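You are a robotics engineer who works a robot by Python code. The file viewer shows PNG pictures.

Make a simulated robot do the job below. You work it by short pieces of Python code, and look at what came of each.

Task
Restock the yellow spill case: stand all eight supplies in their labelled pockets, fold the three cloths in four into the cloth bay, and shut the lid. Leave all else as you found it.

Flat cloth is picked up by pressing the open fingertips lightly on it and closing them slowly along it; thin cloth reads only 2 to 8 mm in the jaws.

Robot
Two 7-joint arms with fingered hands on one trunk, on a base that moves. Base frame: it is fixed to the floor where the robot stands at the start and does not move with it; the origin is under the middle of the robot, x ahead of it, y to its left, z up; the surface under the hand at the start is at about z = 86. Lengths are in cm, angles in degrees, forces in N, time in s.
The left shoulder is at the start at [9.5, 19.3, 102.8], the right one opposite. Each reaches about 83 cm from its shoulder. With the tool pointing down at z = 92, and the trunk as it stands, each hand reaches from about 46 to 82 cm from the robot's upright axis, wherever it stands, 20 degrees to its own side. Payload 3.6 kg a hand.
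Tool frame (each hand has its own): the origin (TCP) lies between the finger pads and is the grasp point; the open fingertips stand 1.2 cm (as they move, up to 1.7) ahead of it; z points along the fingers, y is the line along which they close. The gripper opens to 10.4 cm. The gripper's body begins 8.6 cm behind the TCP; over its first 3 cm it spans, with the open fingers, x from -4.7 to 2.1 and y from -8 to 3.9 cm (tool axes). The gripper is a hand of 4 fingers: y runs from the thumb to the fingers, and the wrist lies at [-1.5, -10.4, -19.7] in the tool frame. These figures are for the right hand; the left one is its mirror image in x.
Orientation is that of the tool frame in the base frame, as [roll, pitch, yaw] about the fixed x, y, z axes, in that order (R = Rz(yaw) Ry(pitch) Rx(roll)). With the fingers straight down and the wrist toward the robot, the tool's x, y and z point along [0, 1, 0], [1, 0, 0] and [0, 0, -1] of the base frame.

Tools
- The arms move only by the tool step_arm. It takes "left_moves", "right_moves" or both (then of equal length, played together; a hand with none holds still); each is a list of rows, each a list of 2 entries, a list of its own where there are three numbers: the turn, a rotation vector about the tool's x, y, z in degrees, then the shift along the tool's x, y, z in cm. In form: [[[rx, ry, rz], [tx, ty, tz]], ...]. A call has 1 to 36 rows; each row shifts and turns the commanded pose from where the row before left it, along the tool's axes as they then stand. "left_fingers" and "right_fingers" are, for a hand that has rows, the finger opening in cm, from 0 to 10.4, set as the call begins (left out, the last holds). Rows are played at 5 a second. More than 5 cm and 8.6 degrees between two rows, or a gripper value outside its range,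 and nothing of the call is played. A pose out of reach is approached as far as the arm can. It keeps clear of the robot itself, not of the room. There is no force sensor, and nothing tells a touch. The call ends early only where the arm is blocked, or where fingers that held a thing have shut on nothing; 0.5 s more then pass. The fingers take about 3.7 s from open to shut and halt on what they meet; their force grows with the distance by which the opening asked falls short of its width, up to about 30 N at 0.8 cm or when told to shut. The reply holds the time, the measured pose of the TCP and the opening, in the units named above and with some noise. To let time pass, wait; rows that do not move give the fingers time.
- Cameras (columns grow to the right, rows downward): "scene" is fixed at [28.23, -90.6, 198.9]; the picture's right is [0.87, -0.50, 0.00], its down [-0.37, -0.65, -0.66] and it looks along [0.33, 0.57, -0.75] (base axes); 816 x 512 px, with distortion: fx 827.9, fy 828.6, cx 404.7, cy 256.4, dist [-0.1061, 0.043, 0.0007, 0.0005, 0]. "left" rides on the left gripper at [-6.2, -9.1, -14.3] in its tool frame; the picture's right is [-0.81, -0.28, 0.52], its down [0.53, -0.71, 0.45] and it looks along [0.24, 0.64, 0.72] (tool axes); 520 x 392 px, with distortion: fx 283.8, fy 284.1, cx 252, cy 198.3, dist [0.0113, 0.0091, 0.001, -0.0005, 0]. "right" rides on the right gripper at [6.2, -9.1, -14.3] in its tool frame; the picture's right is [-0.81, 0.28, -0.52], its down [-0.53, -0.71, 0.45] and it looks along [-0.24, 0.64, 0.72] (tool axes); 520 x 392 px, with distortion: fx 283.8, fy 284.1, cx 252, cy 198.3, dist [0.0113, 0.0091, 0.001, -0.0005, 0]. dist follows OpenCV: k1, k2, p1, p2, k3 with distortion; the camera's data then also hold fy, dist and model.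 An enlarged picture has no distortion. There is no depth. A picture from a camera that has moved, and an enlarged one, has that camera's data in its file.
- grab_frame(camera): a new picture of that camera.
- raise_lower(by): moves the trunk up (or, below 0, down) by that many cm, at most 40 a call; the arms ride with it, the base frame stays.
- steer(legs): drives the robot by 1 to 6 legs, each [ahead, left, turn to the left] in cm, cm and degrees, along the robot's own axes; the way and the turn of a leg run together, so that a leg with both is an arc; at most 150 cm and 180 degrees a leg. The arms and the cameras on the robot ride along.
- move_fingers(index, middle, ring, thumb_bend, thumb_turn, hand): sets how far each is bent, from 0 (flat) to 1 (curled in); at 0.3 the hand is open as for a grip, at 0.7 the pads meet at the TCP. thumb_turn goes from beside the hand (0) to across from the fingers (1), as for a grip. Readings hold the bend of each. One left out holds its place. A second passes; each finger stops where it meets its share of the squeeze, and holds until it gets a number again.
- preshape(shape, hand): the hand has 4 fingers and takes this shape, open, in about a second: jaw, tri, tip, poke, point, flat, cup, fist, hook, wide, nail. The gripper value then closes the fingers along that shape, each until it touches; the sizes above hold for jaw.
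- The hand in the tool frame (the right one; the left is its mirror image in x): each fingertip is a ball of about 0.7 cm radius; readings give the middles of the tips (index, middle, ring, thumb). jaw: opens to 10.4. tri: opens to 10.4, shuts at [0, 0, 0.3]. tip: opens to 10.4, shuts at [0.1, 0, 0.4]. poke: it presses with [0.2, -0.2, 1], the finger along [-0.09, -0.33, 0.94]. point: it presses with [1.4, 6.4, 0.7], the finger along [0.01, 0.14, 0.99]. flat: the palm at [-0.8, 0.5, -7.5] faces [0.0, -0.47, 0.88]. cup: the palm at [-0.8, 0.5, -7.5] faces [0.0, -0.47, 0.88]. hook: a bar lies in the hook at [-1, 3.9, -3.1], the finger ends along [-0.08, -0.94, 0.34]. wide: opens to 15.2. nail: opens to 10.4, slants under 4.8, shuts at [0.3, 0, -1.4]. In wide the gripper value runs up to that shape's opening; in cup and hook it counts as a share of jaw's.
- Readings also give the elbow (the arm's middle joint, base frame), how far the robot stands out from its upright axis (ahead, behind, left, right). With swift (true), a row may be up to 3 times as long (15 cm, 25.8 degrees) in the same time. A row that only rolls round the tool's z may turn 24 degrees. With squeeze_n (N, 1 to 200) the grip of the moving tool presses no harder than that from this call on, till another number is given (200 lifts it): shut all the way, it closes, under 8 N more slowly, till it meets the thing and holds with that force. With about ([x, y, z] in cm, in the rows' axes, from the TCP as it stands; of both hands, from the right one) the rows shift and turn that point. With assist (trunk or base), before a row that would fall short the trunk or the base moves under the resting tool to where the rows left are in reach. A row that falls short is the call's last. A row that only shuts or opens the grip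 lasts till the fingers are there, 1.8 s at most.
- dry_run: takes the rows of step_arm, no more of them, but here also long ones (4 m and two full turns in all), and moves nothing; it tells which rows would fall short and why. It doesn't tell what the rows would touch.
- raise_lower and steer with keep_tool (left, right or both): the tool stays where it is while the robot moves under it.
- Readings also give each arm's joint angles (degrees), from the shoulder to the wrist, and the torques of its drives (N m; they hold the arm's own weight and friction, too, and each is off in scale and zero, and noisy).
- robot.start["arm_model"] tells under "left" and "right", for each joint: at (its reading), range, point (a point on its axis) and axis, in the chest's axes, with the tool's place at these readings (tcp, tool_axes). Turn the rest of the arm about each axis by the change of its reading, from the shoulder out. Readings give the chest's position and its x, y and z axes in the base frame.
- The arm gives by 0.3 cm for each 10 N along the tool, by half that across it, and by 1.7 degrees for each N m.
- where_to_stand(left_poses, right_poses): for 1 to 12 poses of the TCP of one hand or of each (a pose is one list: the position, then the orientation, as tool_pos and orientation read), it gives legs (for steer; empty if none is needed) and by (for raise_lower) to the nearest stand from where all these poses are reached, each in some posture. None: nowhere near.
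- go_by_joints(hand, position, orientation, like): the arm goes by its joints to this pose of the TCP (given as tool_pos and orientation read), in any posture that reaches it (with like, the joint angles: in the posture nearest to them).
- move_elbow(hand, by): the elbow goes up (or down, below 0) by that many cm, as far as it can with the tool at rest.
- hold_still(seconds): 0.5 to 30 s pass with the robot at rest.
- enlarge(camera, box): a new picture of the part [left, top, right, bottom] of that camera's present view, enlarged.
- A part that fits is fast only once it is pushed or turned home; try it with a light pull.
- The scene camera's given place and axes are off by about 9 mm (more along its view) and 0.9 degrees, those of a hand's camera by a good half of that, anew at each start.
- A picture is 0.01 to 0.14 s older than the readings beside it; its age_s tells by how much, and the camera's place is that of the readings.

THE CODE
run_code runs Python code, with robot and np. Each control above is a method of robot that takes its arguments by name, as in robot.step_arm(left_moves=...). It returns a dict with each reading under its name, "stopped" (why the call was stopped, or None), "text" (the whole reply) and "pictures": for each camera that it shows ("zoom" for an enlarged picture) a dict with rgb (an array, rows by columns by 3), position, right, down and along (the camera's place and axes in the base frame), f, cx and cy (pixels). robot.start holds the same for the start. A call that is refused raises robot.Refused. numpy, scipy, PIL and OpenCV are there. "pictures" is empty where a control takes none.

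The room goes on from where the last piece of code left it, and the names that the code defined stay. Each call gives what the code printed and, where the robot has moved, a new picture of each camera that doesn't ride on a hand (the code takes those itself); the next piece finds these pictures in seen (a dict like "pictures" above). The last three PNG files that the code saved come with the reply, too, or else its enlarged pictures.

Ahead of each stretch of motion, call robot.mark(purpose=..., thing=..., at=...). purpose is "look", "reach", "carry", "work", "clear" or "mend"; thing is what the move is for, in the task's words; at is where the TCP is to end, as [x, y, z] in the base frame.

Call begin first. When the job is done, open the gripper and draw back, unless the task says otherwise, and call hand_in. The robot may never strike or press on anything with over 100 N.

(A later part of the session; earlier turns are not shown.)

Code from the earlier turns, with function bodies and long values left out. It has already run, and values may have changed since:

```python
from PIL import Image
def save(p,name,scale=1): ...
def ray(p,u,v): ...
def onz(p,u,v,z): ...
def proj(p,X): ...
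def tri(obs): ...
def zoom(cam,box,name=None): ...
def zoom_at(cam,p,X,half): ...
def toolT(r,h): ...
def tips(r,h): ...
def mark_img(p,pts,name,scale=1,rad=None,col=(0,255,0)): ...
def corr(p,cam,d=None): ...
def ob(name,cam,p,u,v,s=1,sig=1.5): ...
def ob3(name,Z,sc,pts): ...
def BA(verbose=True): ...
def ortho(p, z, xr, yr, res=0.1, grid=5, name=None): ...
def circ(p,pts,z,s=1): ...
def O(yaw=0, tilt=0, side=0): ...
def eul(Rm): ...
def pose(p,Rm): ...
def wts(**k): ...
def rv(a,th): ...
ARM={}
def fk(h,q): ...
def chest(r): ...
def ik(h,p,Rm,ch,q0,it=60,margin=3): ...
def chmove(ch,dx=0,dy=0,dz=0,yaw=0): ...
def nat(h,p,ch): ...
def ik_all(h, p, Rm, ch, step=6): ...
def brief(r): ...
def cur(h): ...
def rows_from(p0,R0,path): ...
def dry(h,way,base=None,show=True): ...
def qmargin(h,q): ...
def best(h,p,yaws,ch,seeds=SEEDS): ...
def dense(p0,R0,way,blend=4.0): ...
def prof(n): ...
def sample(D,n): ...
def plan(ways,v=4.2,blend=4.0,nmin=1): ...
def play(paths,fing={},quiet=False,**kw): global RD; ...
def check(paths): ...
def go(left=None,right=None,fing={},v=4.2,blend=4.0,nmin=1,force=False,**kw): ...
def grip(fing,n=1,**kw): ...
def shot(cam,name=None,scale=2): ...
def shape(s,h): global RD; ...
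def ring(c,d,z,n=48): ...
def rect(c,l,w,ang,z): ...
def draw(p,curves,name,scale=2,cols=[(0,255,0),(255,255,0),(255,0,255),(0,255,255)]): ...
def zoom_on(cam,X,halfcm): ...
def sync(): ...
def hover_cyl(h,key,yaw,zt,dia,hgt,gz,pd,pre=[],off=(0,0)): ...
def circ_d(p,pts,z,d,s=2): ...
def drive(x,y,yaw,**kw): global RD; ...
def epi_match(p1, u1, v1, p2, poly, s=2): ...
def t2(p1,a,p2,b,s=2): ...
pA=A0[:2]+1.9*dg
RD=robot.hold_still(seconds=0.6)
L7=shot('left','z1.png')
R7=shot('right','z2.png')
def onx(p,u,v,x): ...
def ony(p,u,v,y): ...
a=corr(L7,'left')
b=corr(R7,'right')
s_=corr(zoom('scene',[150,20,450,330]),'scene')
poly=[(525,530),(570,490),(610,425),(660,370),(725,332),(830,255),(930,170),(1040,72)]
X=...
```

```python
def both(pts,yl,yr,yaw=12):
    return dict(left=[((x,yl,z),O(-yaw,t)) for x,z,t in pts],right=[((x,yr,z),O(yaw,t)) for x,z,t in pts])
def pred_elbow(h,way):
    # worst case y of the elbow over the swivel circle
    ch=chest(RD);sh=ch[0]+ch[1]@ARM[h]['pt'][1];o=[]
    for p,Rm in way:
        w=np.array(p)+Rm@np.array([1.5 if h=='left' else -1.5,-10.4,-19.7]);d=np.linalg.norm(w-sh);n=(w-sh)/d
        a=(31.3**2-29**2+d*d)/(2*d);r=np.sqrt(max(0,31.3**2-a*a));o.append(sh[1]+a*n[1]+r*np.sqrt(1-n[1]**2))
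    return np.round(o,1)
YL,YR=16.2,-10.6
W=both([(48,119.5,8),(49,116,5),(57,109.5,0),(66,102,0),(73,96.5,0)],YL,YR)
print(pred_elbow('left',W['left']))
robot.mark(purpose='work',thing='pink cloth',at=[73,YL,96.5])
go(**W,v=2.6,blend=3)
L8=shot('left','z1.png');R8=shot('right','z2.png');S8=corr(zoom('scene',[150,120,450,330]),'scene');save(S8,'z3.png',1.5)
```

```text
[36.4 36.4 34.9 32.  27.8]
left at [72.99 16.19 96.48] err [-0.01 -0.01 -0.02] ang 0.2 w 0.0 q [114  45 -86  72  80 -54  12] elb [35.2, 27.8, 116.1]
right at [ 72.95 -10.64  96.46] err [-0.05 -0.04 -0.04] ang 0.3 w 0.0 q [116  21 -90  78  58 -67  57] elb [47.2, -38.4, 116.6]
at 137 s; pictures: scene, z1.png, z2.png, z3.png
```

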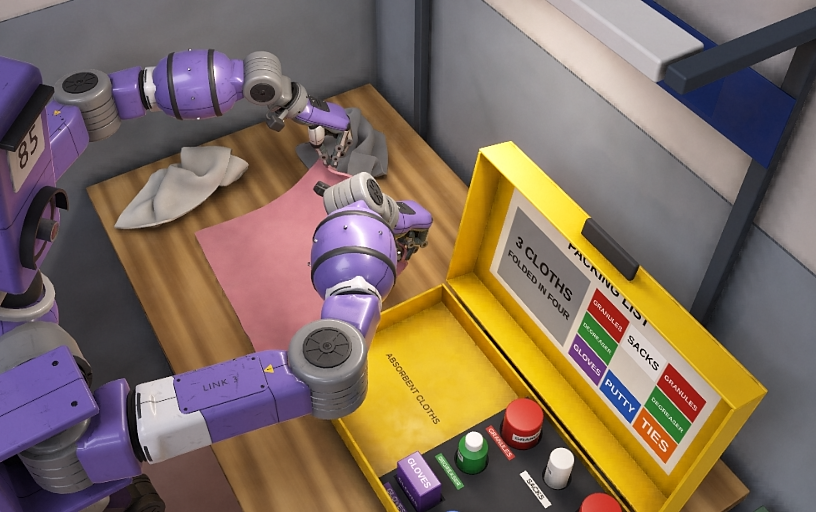

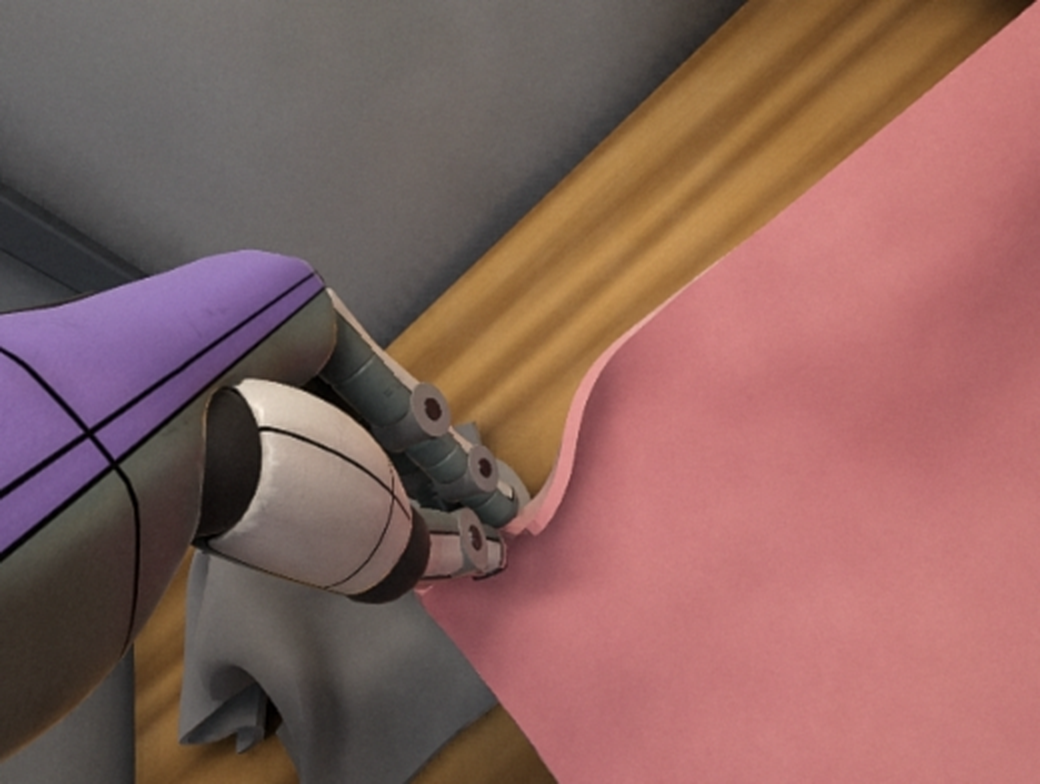

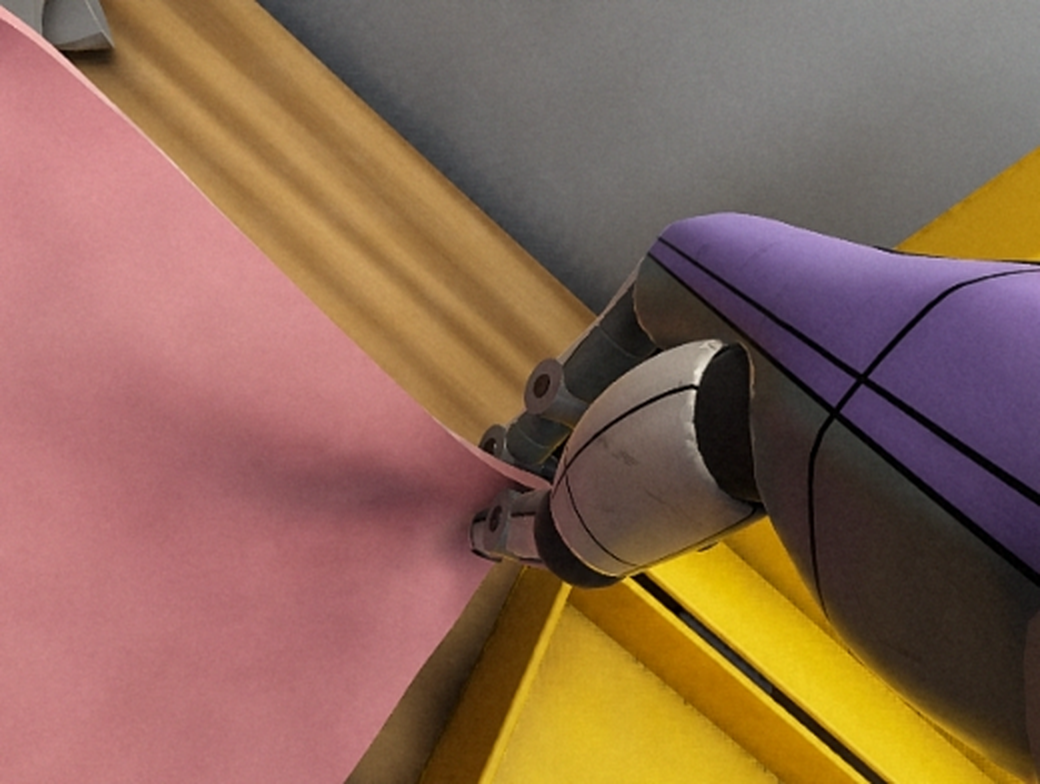

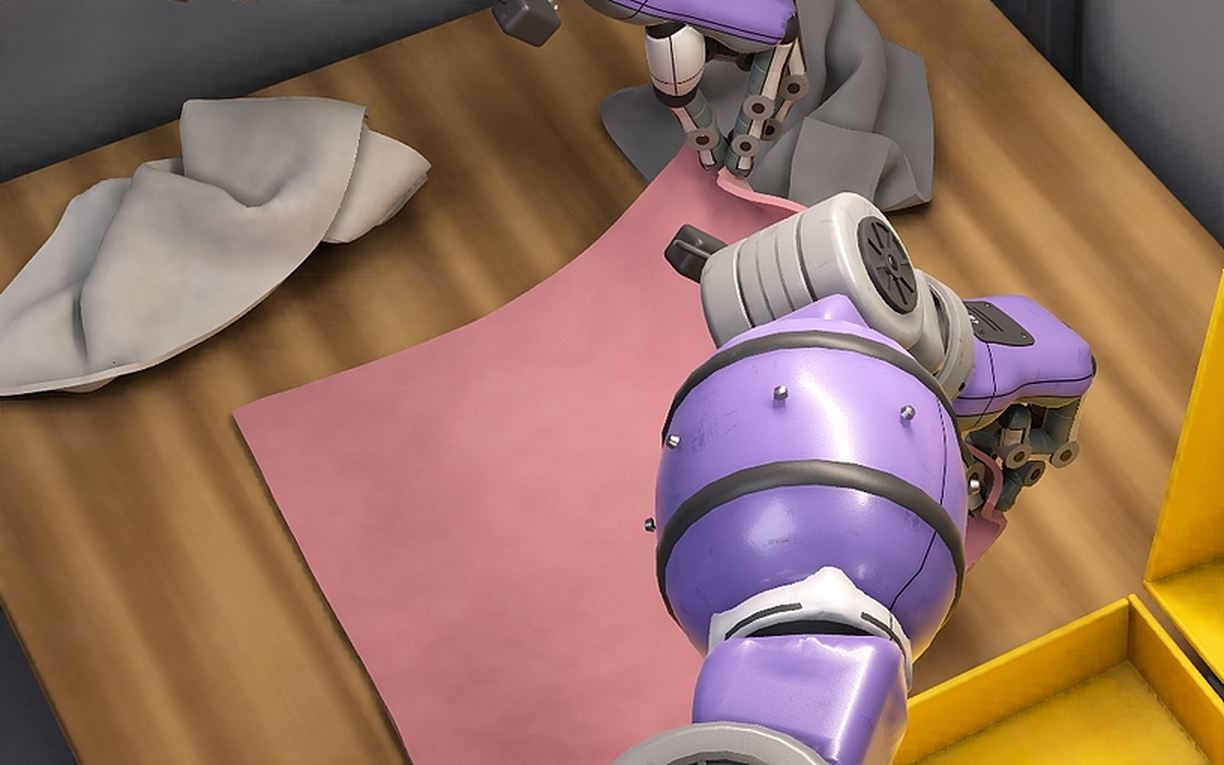

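```python
S8=corr(zoom('scene',[160,190,400,390]),'scene')
ortho(S8,86.45,(35,80),(-20,30),0.05,5,'z1.png');save(S8,'z2.png',1.5)
```

```text
at 137 s; pictures: z1.png, z2.png
```

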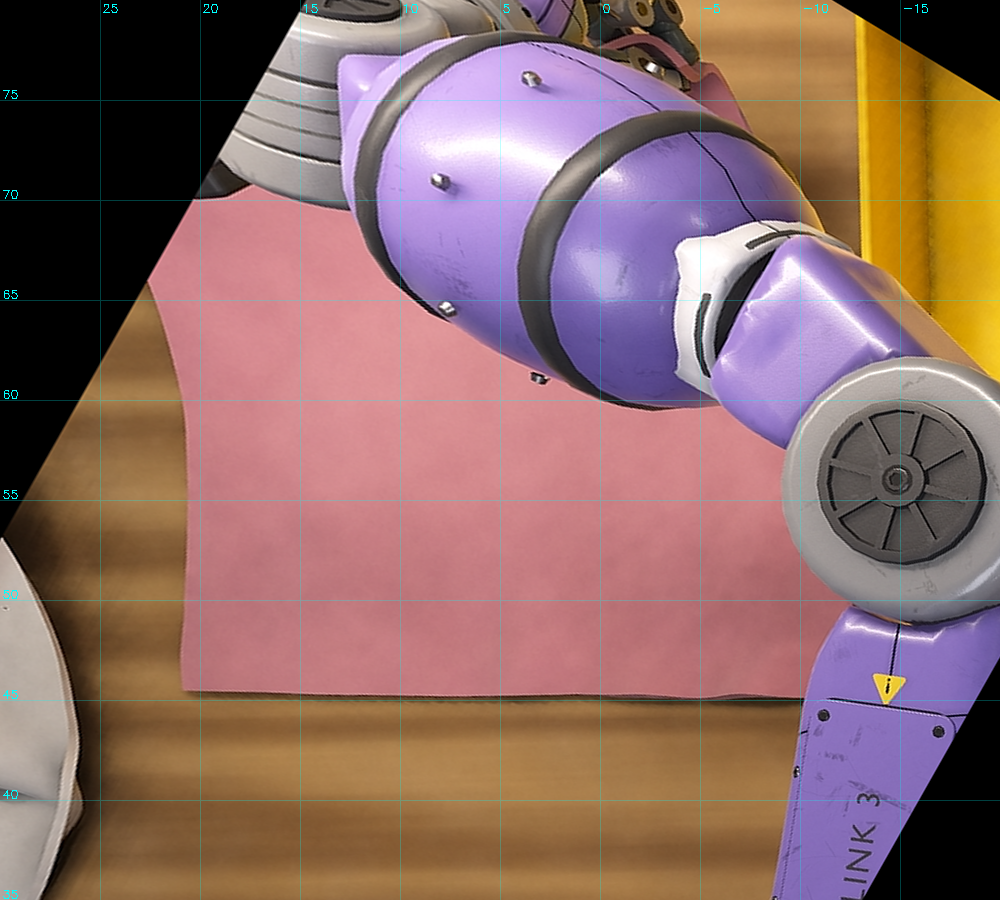

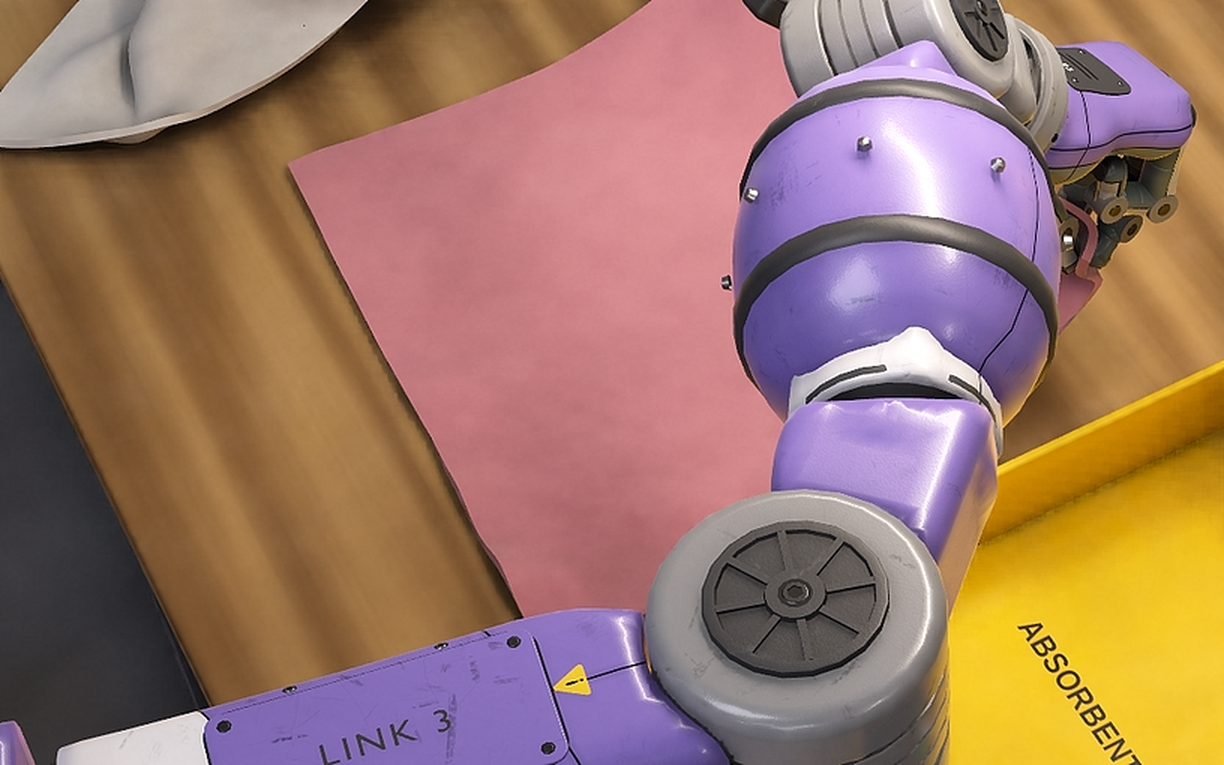

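```python
for xe,yaw,t in[(47,20,20),(47,30,15),(50,20,20)]:
    W=both([(66,99,5),(57,96,12),(xe,88.6,t)],18,-10.5,yaw)
    print(xe,yaw,t,pred_elbow('left',W['left']),check(plan(W)))
b=corr(R8,'right')
for uv in[(345,783),(420,670),(470,595)]: print([onz(b,uv[0]/2,uv[1]/2,z_) for z_ in (88,90,92,94)])
```

```text
47 20 20 [33.3 36.6 36.8] True
47 30 15 [33.  36.5 36.9] True
50 20 20 [33.3 36.6 37. ] True
[array([ 66.1 , -13.28,  88.  ]), array([ 65.84, -12.69,  90.  ]), array([ 65.57, -12.1 ,  92.  ]), array([ 65.31, -11.5 ,  94.  ])]
[array([ 70.3 , -13.56,  88.  ]), array([ 69.66, -12.94,  90.  ]), array([ 69.03, -12.32,  92.  ]), array([ 68.39, -11.7 ,  94.  ])]
[array([ 73.93, -13.79,  88.  ]), array([ 72.97, -13.15,  90.  ]), array([ 72.  , -12.52,  92.  ]), array([ 71.04, -11.88,  94.  ])]
at 137 s; pictures: scene
```

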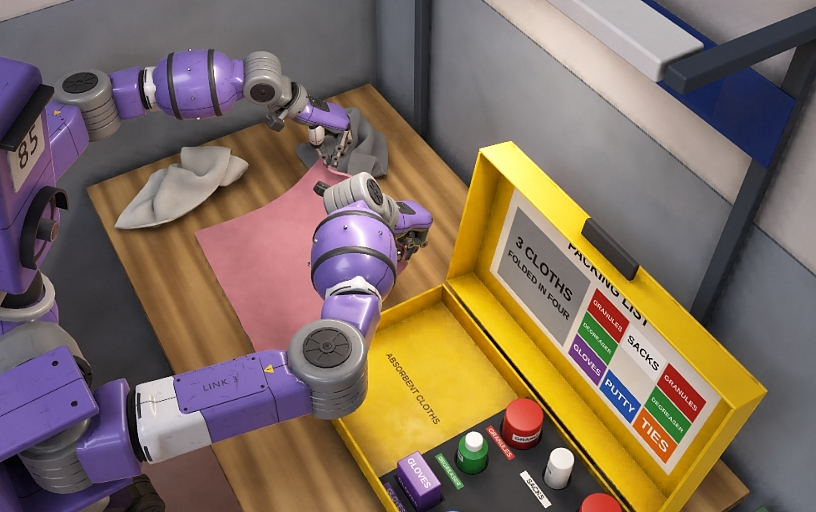

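```python
robot.mark(purpose='work',thing='pink cloth',at=[47.5,18.2,88.6])
W=both([(71,96.3,3),(63,97.5,8),(52,93.3,15)],18.1,-10.6,22)
go(**W,v=2.6,blend=3)
L9=corr(shot('left','z1.png'),'left');R9=corr(shot('right','z2.png'),'right');S9=corr(zoom('scene',[160,160,420,390]),'scene');save(S9,'z3.png',1.5)
```

```text
left at [51.96 18.09 93.29] err [-0.04 -0.01 -0.01] ang 0.4 w 0.0 q [ 97  90 -85 125  66 -26  20] elb [12.9, 37.0, 116.5]
right at [ 51.93 -10.57  93.28] err [-0.07  0.03 -0.02] ang 0.3 w 0.0 q [106  35 -96 137  22 -85  89] elb [44.2, -45.9, 111.4]
at 140 s; pictures: scene, z1.png, z2.png, z3.png
```

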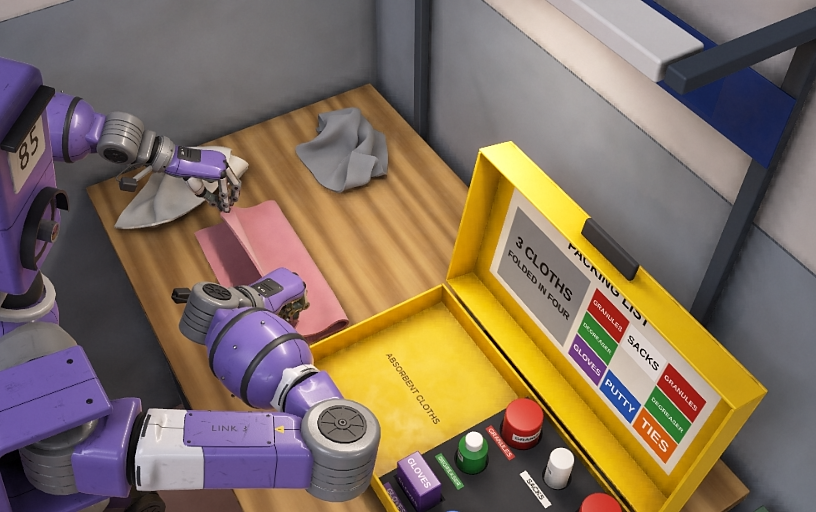

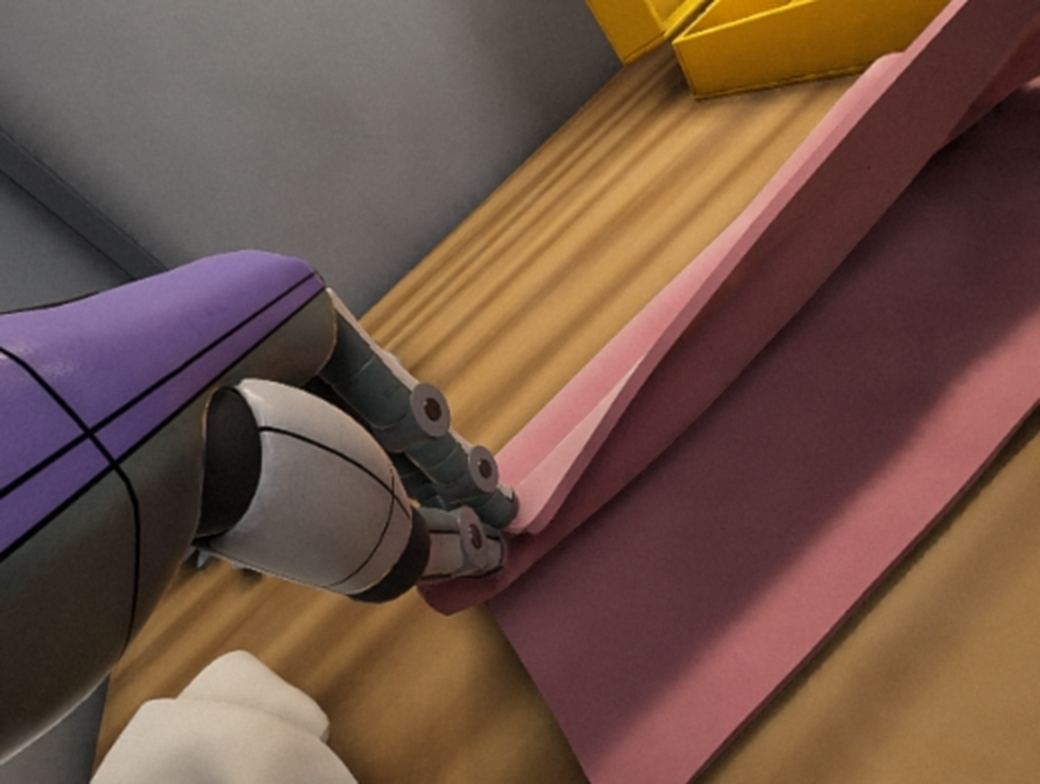

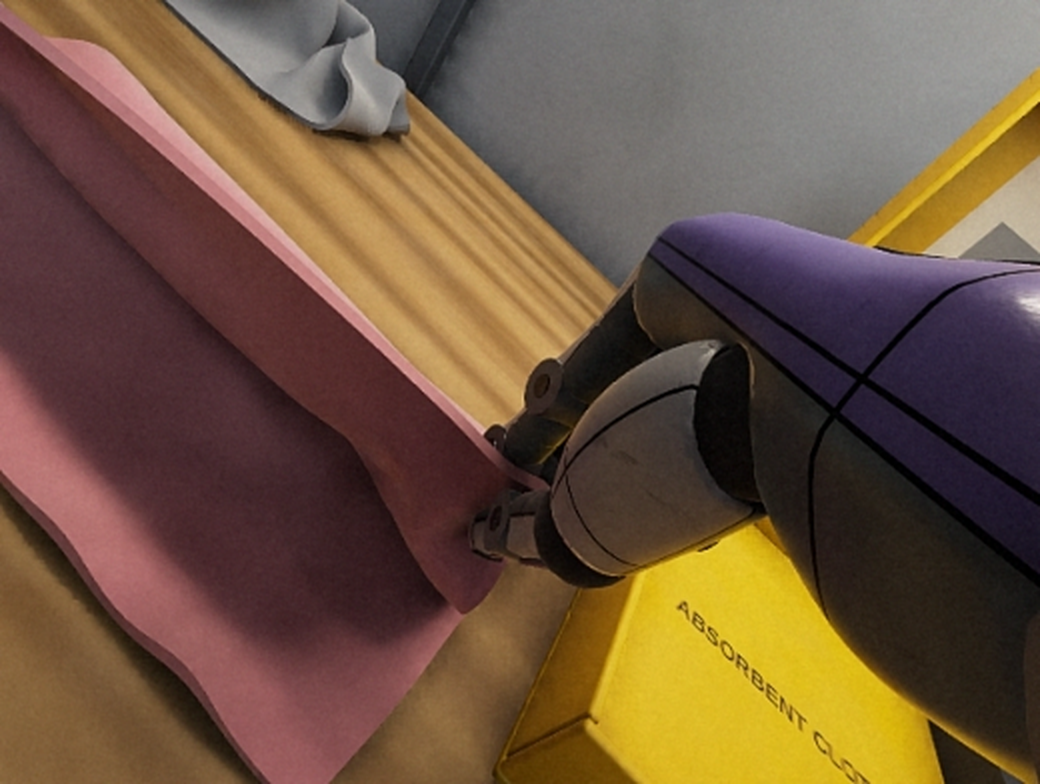

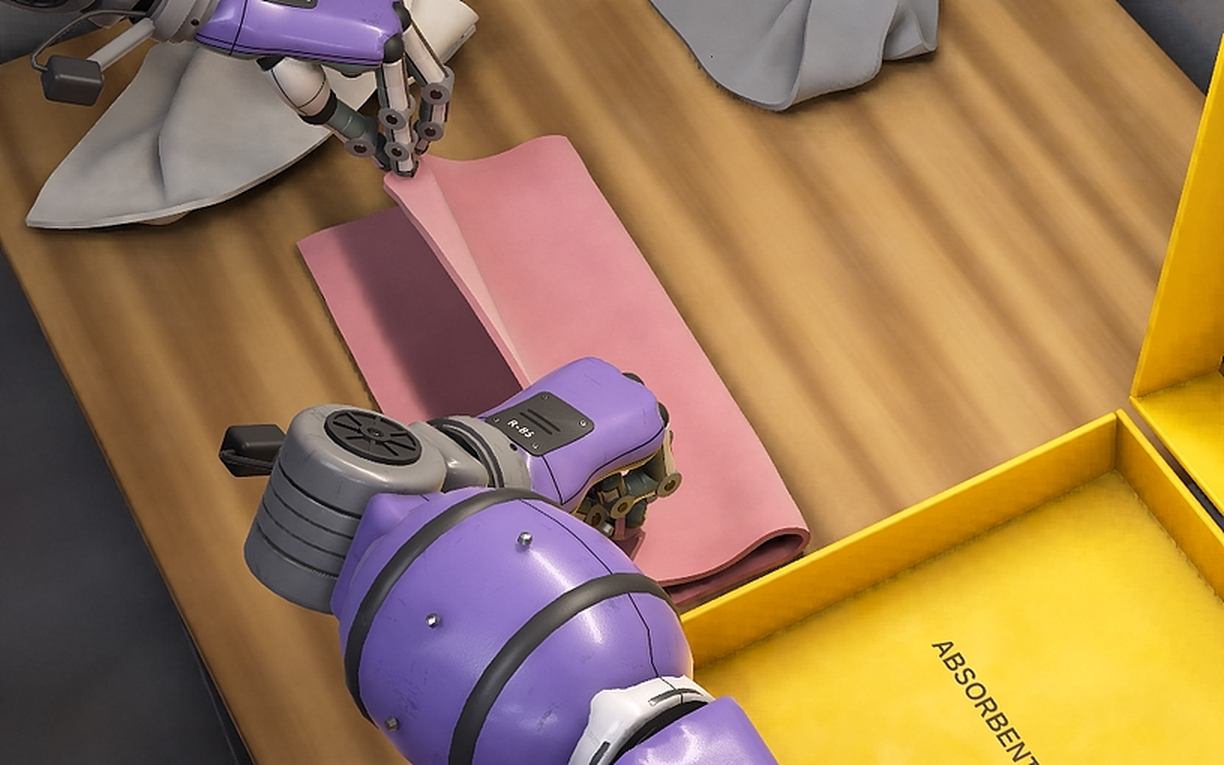

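```python
print('right edge',[onz(R9,u/2,v/2,86.45) for u,v in[(460,615),(328,783)]],'hem',[onz(R9,u/2,v/2,86.45) for u,v in[(268,783),(190,672),(0,470)]])
print('left edge',[onz(L9,u/2,v/2,86.45) for u,v in[(490,605),(590,783)]],'hem',[onz(L9,u/2,v/2,86.45) for u,v in[(688,783),(1040,398)]])
print('fold',[onz(S9,u/1.5,v/1.5,87.6) for u,v in[(570,142),(690,340),(810,535)]])
print('top edge',t2(L9,(640,360),S9,(432*2/1.5,250*2/1.5)))
```

```text
right edge [array([ 53.29, -12.62,  86.45]), array([ 46.15, -12.46,  86.45])] hem [array([ 45.11, -11.2 ,  86.45]), array([45.44, -7.64, 86.45]), array([45.32,  0.16, 86.45])]
left edge [array([55.23, 20.55, 86.45]), array([47.32, 20.92, 86.45])] hem [array([45.37, 18.61, 86.45]), array([45.24,  3.44, 86.45])]
fold [array([61.95, 19.46, 87.6 ]), array([61.48,  2.13, 87.6 ]), array([ 61.16, -12.95,  87.6 ])]
top edge (array([50.91, 10.6 , 93.11]), 0.44)
at 140 s; pictures: none, as the robot has not moved
```

```python
W=both([(48.5,90,20),(46.8,88.6,22)],18.3,-10.6,24)
go(**W,v=1.8,blend=2)
L9=corr(shot('left'),'left');R9=corr(shot('right'),'right')
robot.mark(purpose='clear',thing='pink cloth',at=[46,18.3,95])
grip({'left':3.0,'right':3.0})
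W=both([(45.5,91,20),(48,97,10)],18.3,-10.6,28)
go(**W,v=2.5,blend=2)
Image.fromarray(np.hstack([L9['rgb'],R9['rgb']])).save('z1.png')
L10=corr(shot('left'),'left');R10=corr(shot('right'),'right');Image.fromarray(np.hstack([L10['rgb'],R10['rgb']])).resize((1560,588),Image.LANCZOS).save('z2.png')
S10=corr(zoom('scene',[160,160,420,390]),'scene');save(S10,'z3.png',1.5)
```

```text
left at [46.84 18.26 88.61] err [ 0.04 -0.04  0.01] ang 0.5 w 0.0 q [ 106   98 -111  128   25   -6   48] elb [8.4, 36.7, 116.6]
right at [ 46.76 -10.46  88.69] err [-0.04  0.14  0.09] ang 0.3 w 0.0 q [  97   33 -109  142   -4  -92   95] elb [43.1, -45.1, 106.4]
left at [46.83 18.27 88.58] err [ 0.03 -0.03 -0.02] ang 0.4 w 3.11 q [ 106   98 -111  128   25   -6   48] elb [8.3, 36.7, 116.6]
right at [ 46.77 -10.51  88.59] err [-0.03  0.09 -0.01] ang 0.2 w 3.15 q [  97   33 -109  142   -4  -92   95] elb [43.1, -45.2, 106.4]
DRY: right hand would fall short: row 2 (row 2: joint 4 at its end (1 is at the shoulder); short by 2.1 cm and 3.0 degrees; another posture of the arm reaches the last pose; with assist the robot looks for a place from which the rows are in reach)
left fingertips at the last pose, as now bent (base frame): [[49.6, 16.5, 97.0], [50.4, 18.0, 97.0], [47.8, 21.3, 102.3], [46.1, 19.3, 96.3]]
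right fingertips at the last pose, as now bent (base frame): [[49.6, -8.7, 97.0], [50.4, -10.3, 97.0], [47.7, -13.5, 102.4], [46.0, -11.6, 96.3]]
Traceback (most recent call last):
  File "code62", line 8, in <module>
    go(**W,v=2.5,blend=2)
    ~~^^^^^^^^^^^^^^^^^^^
  File "code18", line 59, in go
    if not check(paths) and not force: raise RuntimeError('dry run failed')
                                       ^^^^^^^^^^^^^^^^^^^^^^^^^^^^^^^^^^^^
RuntimeError: dry run failed
at 143 s; pictures: scene
```

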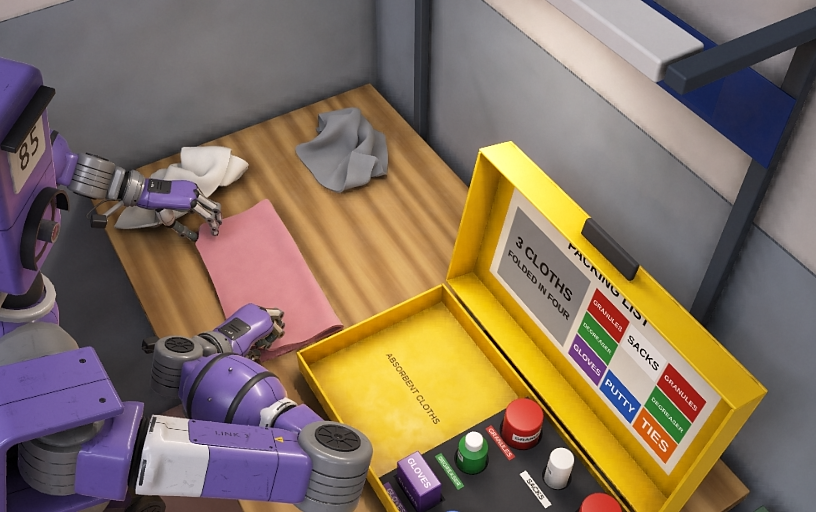

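```python
save(zoom_on('left',(46.8,18.3,87.5),6),'z1.png',1.5);save(zoom_on('right',(46.8,-10.5,87.5),6),'z2.png',1.5)
S10=corr(zoom('scene',[160,160,420,390]),'scene');ortho(S10,86.9,(38,70),(-18,26),0.04,5,'z3.png')
```

```text
at 143 s; pictures: z1.png, z2.png, z3.png
```

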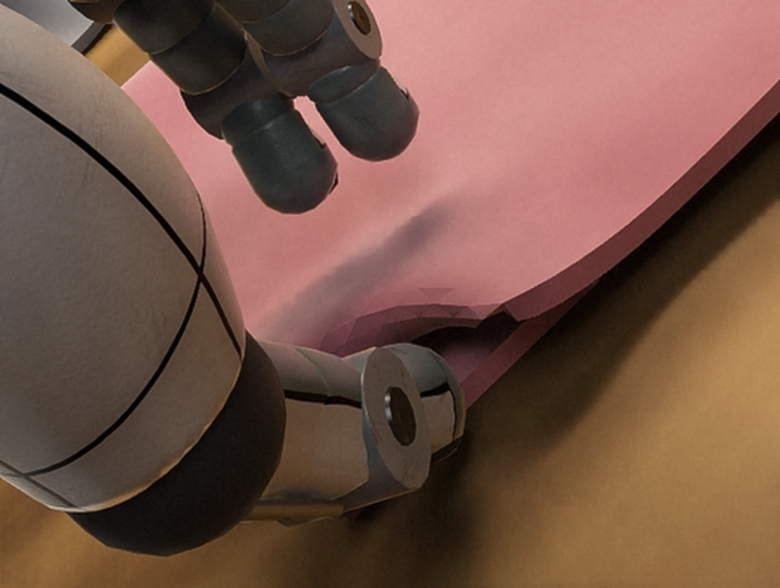

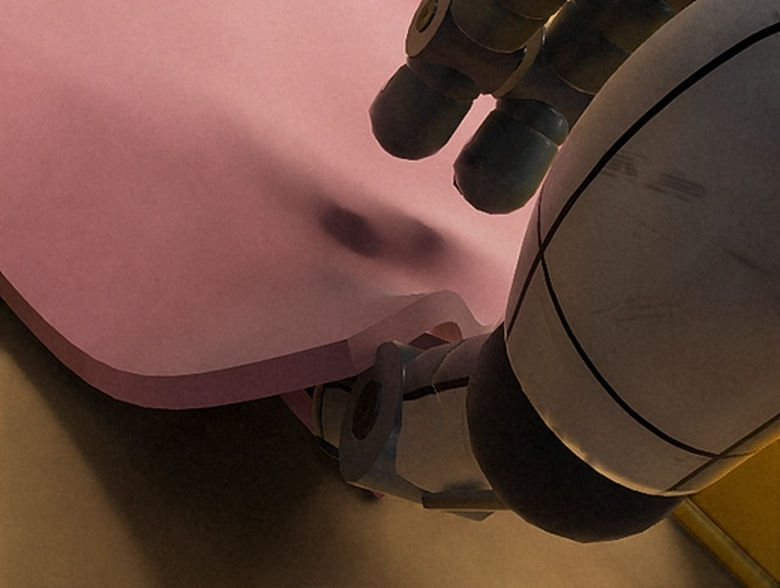

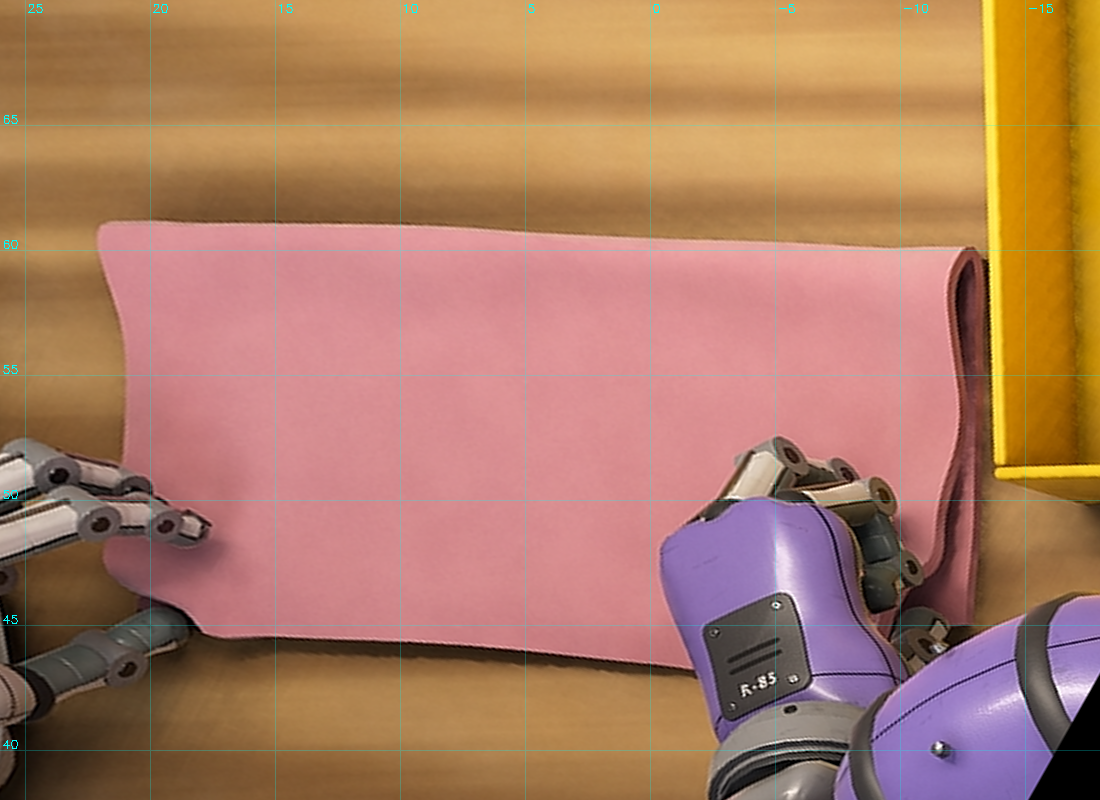

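```python
YC=4.2
wl=[((46.6,18.5,90),O(-24,18)),((46.6,18.5,95),O(-30,8)),((47.3,YC,96),O(-90))]
wr=[((46.9,-10.6,90),O(25,16)),((47.6,-10.6,95),O(32,6)),((58.5,YC,96),O(85))]
print(check(plan({'left':wl,'right':wr})))
grip({'left':4.6,'right':5.6})
robot.mark(purpose='reach',thing='pink cloth',at=[47.3,YC,87.5])
go(left=wl,right=wr,v=3.4,blend=2)
L10=corr(shot('left','z1.png'),'left');R10=corr(shot('right','z2.png'),'right')
S10=corr(zoom('scene',[160,160,420,390]),'scene');ortho(S10,86.9,(38,70),(-18,26),0.04,5,'z3.png')
```

```text
True
left at [46.83 18.27 88.58] err [ 0.03 -0.03 -0.02] ang 0.4 w 4.55 q [ 106   98 -111  128   25   -6   48] elb [8.3, 36.7, 116.6]
right at [ 46.77 -10.51  88.6 ] err [-0.03  0.09  0.  ] ang 0.2 w 5.4 q [  97   33 -109  142   -4  -92   95] elb [43.1, -45.2, 106.4]
left at [47.3   4.23 96.02] err [0.   0.03 0.02] ang 0.2 w 4.55 q [ 94  62 -63 116 108 -73 -46] elb [26.9, 33.2, 111.4]
right at [58.51  4.28 96.02] err [0.01 0.08 0.02] ang 0.6 w 5.4 q [115  11 -88  78  96 -54 -15] elb [47.7, -32.9, 115.7]
at 148 s; pictures: scene, z1.png, z2.png, z3.png
```

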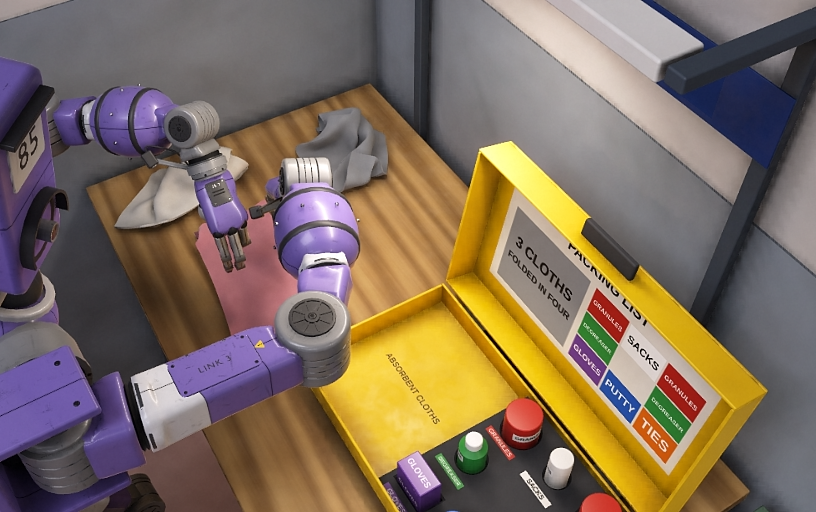

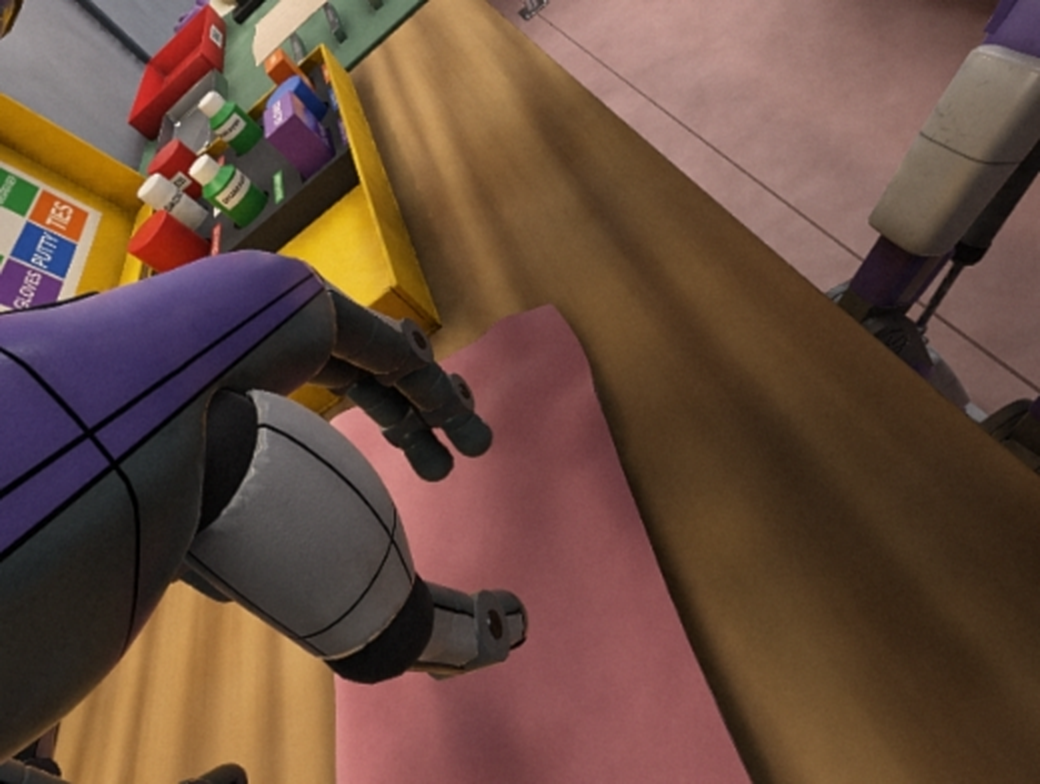

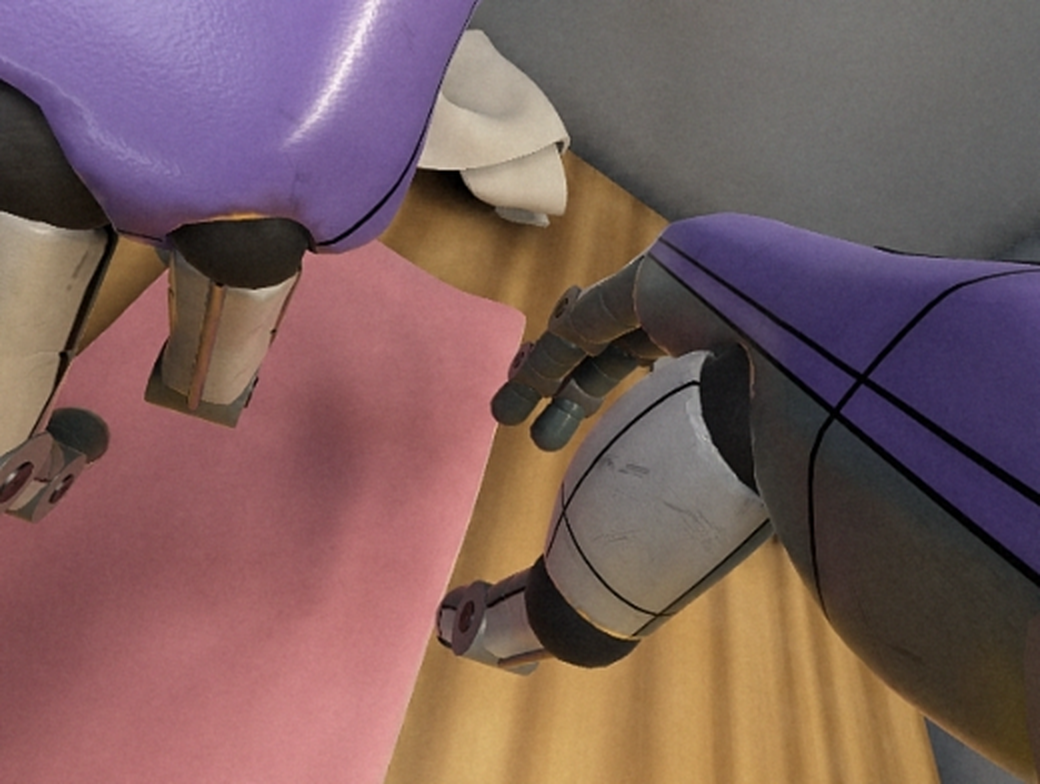

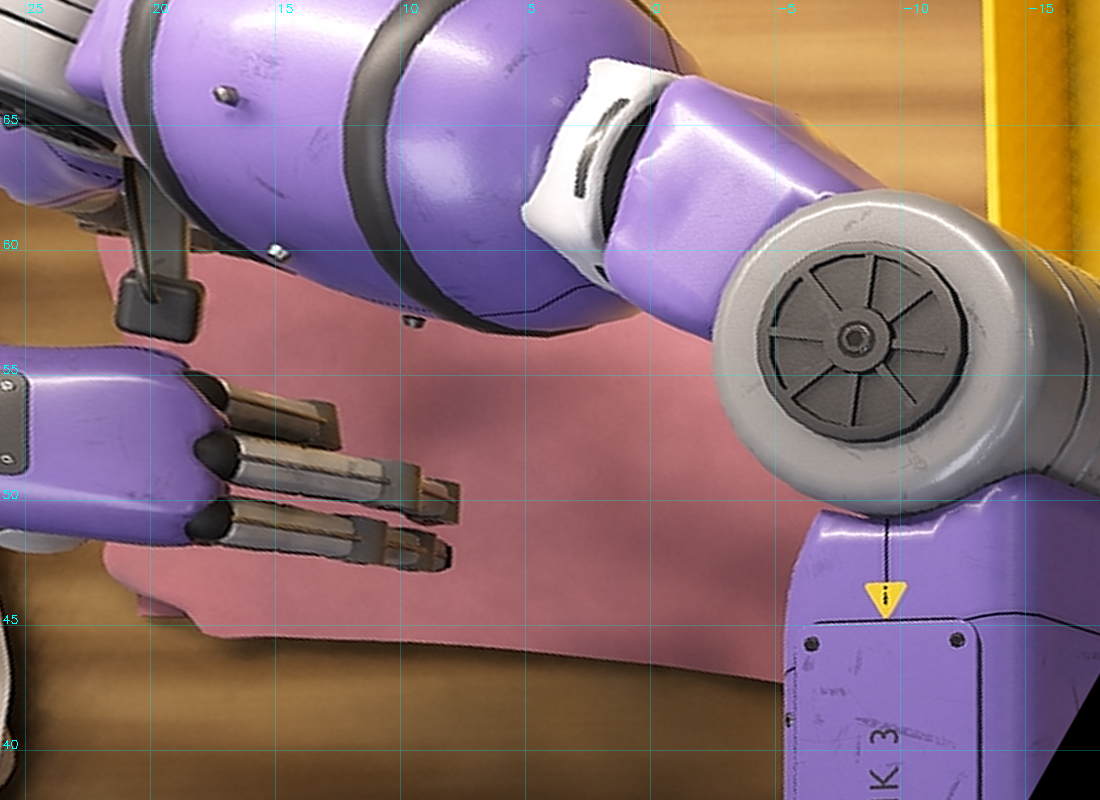

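```python
print([onz(L10,u/2,v/2,86.8) for u,v in[(553,305),(590,360),(500,322),(750,783)]])
go(left=[((47.3,YC,87.5),O(-90))],right=[((58.4,YC,87.5),O(88))],fing={'right':4.6},v=2.2)
grip({'left':0,'right':0},squeeze_n=25)
for h in('left','right'): print(RD[h+'_fingertips'])
save(zoom_on('left',(47,YC,87.5),7),'z1.png',1.5);save(zoom_on('right',(55,YC,87.5),9),'z2.png',1.5);save(zoom_on('scene',(47,YC,87.5),10),'z3.png',1)
```

```text
[array([ 42.87, -11.36,  86.8 ]), array([42.57, -6.25, 86.8 ]), array([ 46.22, -12.79,  86.8 ]), array([44.77, 12.33, 86.8 ])]
left at [47.28  4.11 87.78] err [-0.02 -0.09  0.28] ang 0.3 w 4.59 q [ 86  61 -69 113 102 -64 -53] elb [26.3, 32.8, 108.7]
right at [58.45  4.27 87.78] err [0.05 0.07 0.28] ang 0.5 w 4.48 q [107   9 -92  74  94 -49 -24] elb [47.1, -32.2, 111.1]
left at [47.37  4.12 87.83] err [ 0.07 -0.08  0.33] ang 0.4 w 0.0 q [ 86  61 -69 113 102 -64 -52] elb [26.3, 32.8, 108.7]
right at [58.42  4.41 87.86] err [0.02 0.21 0.36] ang 0.6 w 0.33 q [107   9 -92  74  94 -49 -24] elb [47.1, -32.1, 111.1]
[[-0.8, 0.14, 0.44], [0.77, 0.34, 0.3], [2.44, -0.71, -5.97], [0.09, -1.6, 0.41]]
[[1.32, 0.57, 0.34], [-0.62, 0.76, 0.21], [-2.47, -0.61, -6.3], [0.43, -0.88, 0.14]]
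at 153 s; pictures: scene, z1.png, z2.png, z3.png
```

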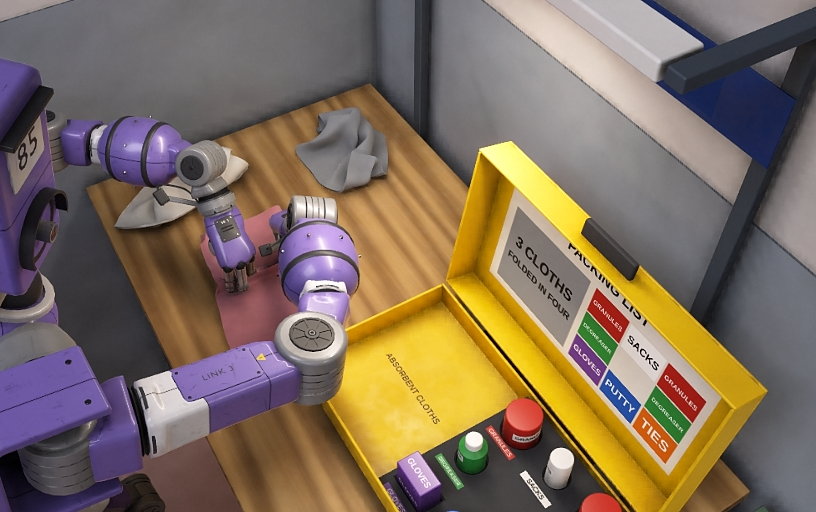

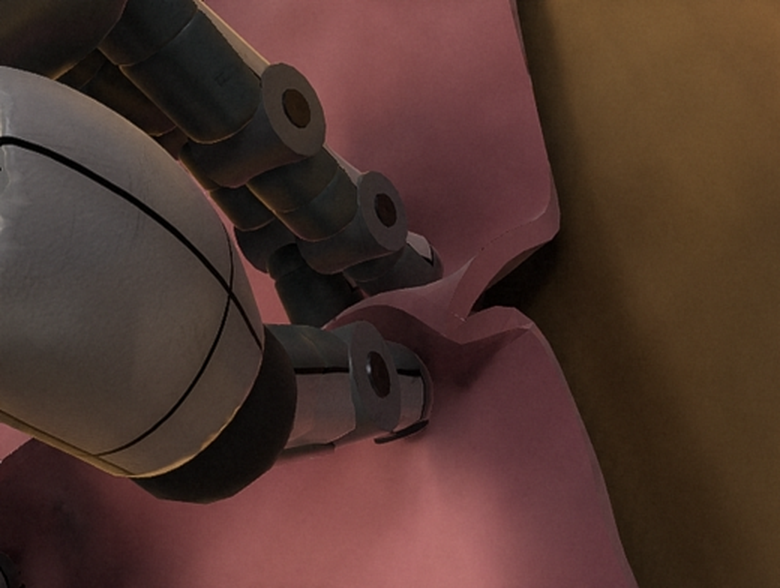

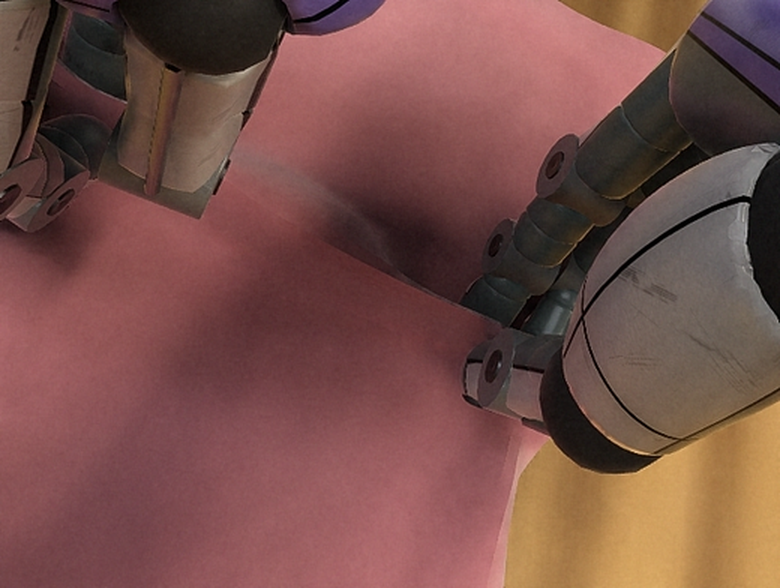

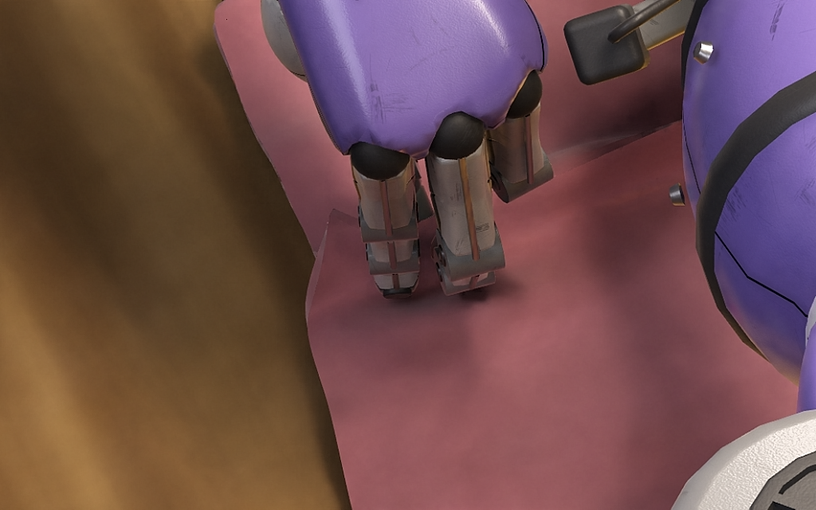

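```python
robot.mark(purpose='work',thing='pink cloth',at=[47.3,YC,95])
go(left=[((47.3,YC,95),O(-90))],right=[((58.4,YC,95),O(88))],v=2.0)
save(zoom_on('left',(46,YC,91),12),'z1.png',1.5);save(shot('right'),'z2.png',1.5);save(zoom_on('scene',(50,YC,90),20),'z3.png',1.5)
```

```text
left at [47.37  4.22 95.06] err [0.07 0.02 0.06] ang 0.3 w 0.0 q [ 92  62 -63 116 107 -72 -47] elb [26.8, 33.2, 110.9]
right at [58.4   4.25 95.01] err [0.   0.05 0.01] ang 0.5 w 0.3 q [114  10 -89  77  98 -54 -20] elb [47.7, -32.7, 115.0]
at 154 s; pictures: scene, z1.png, z2.png, z3.png
```

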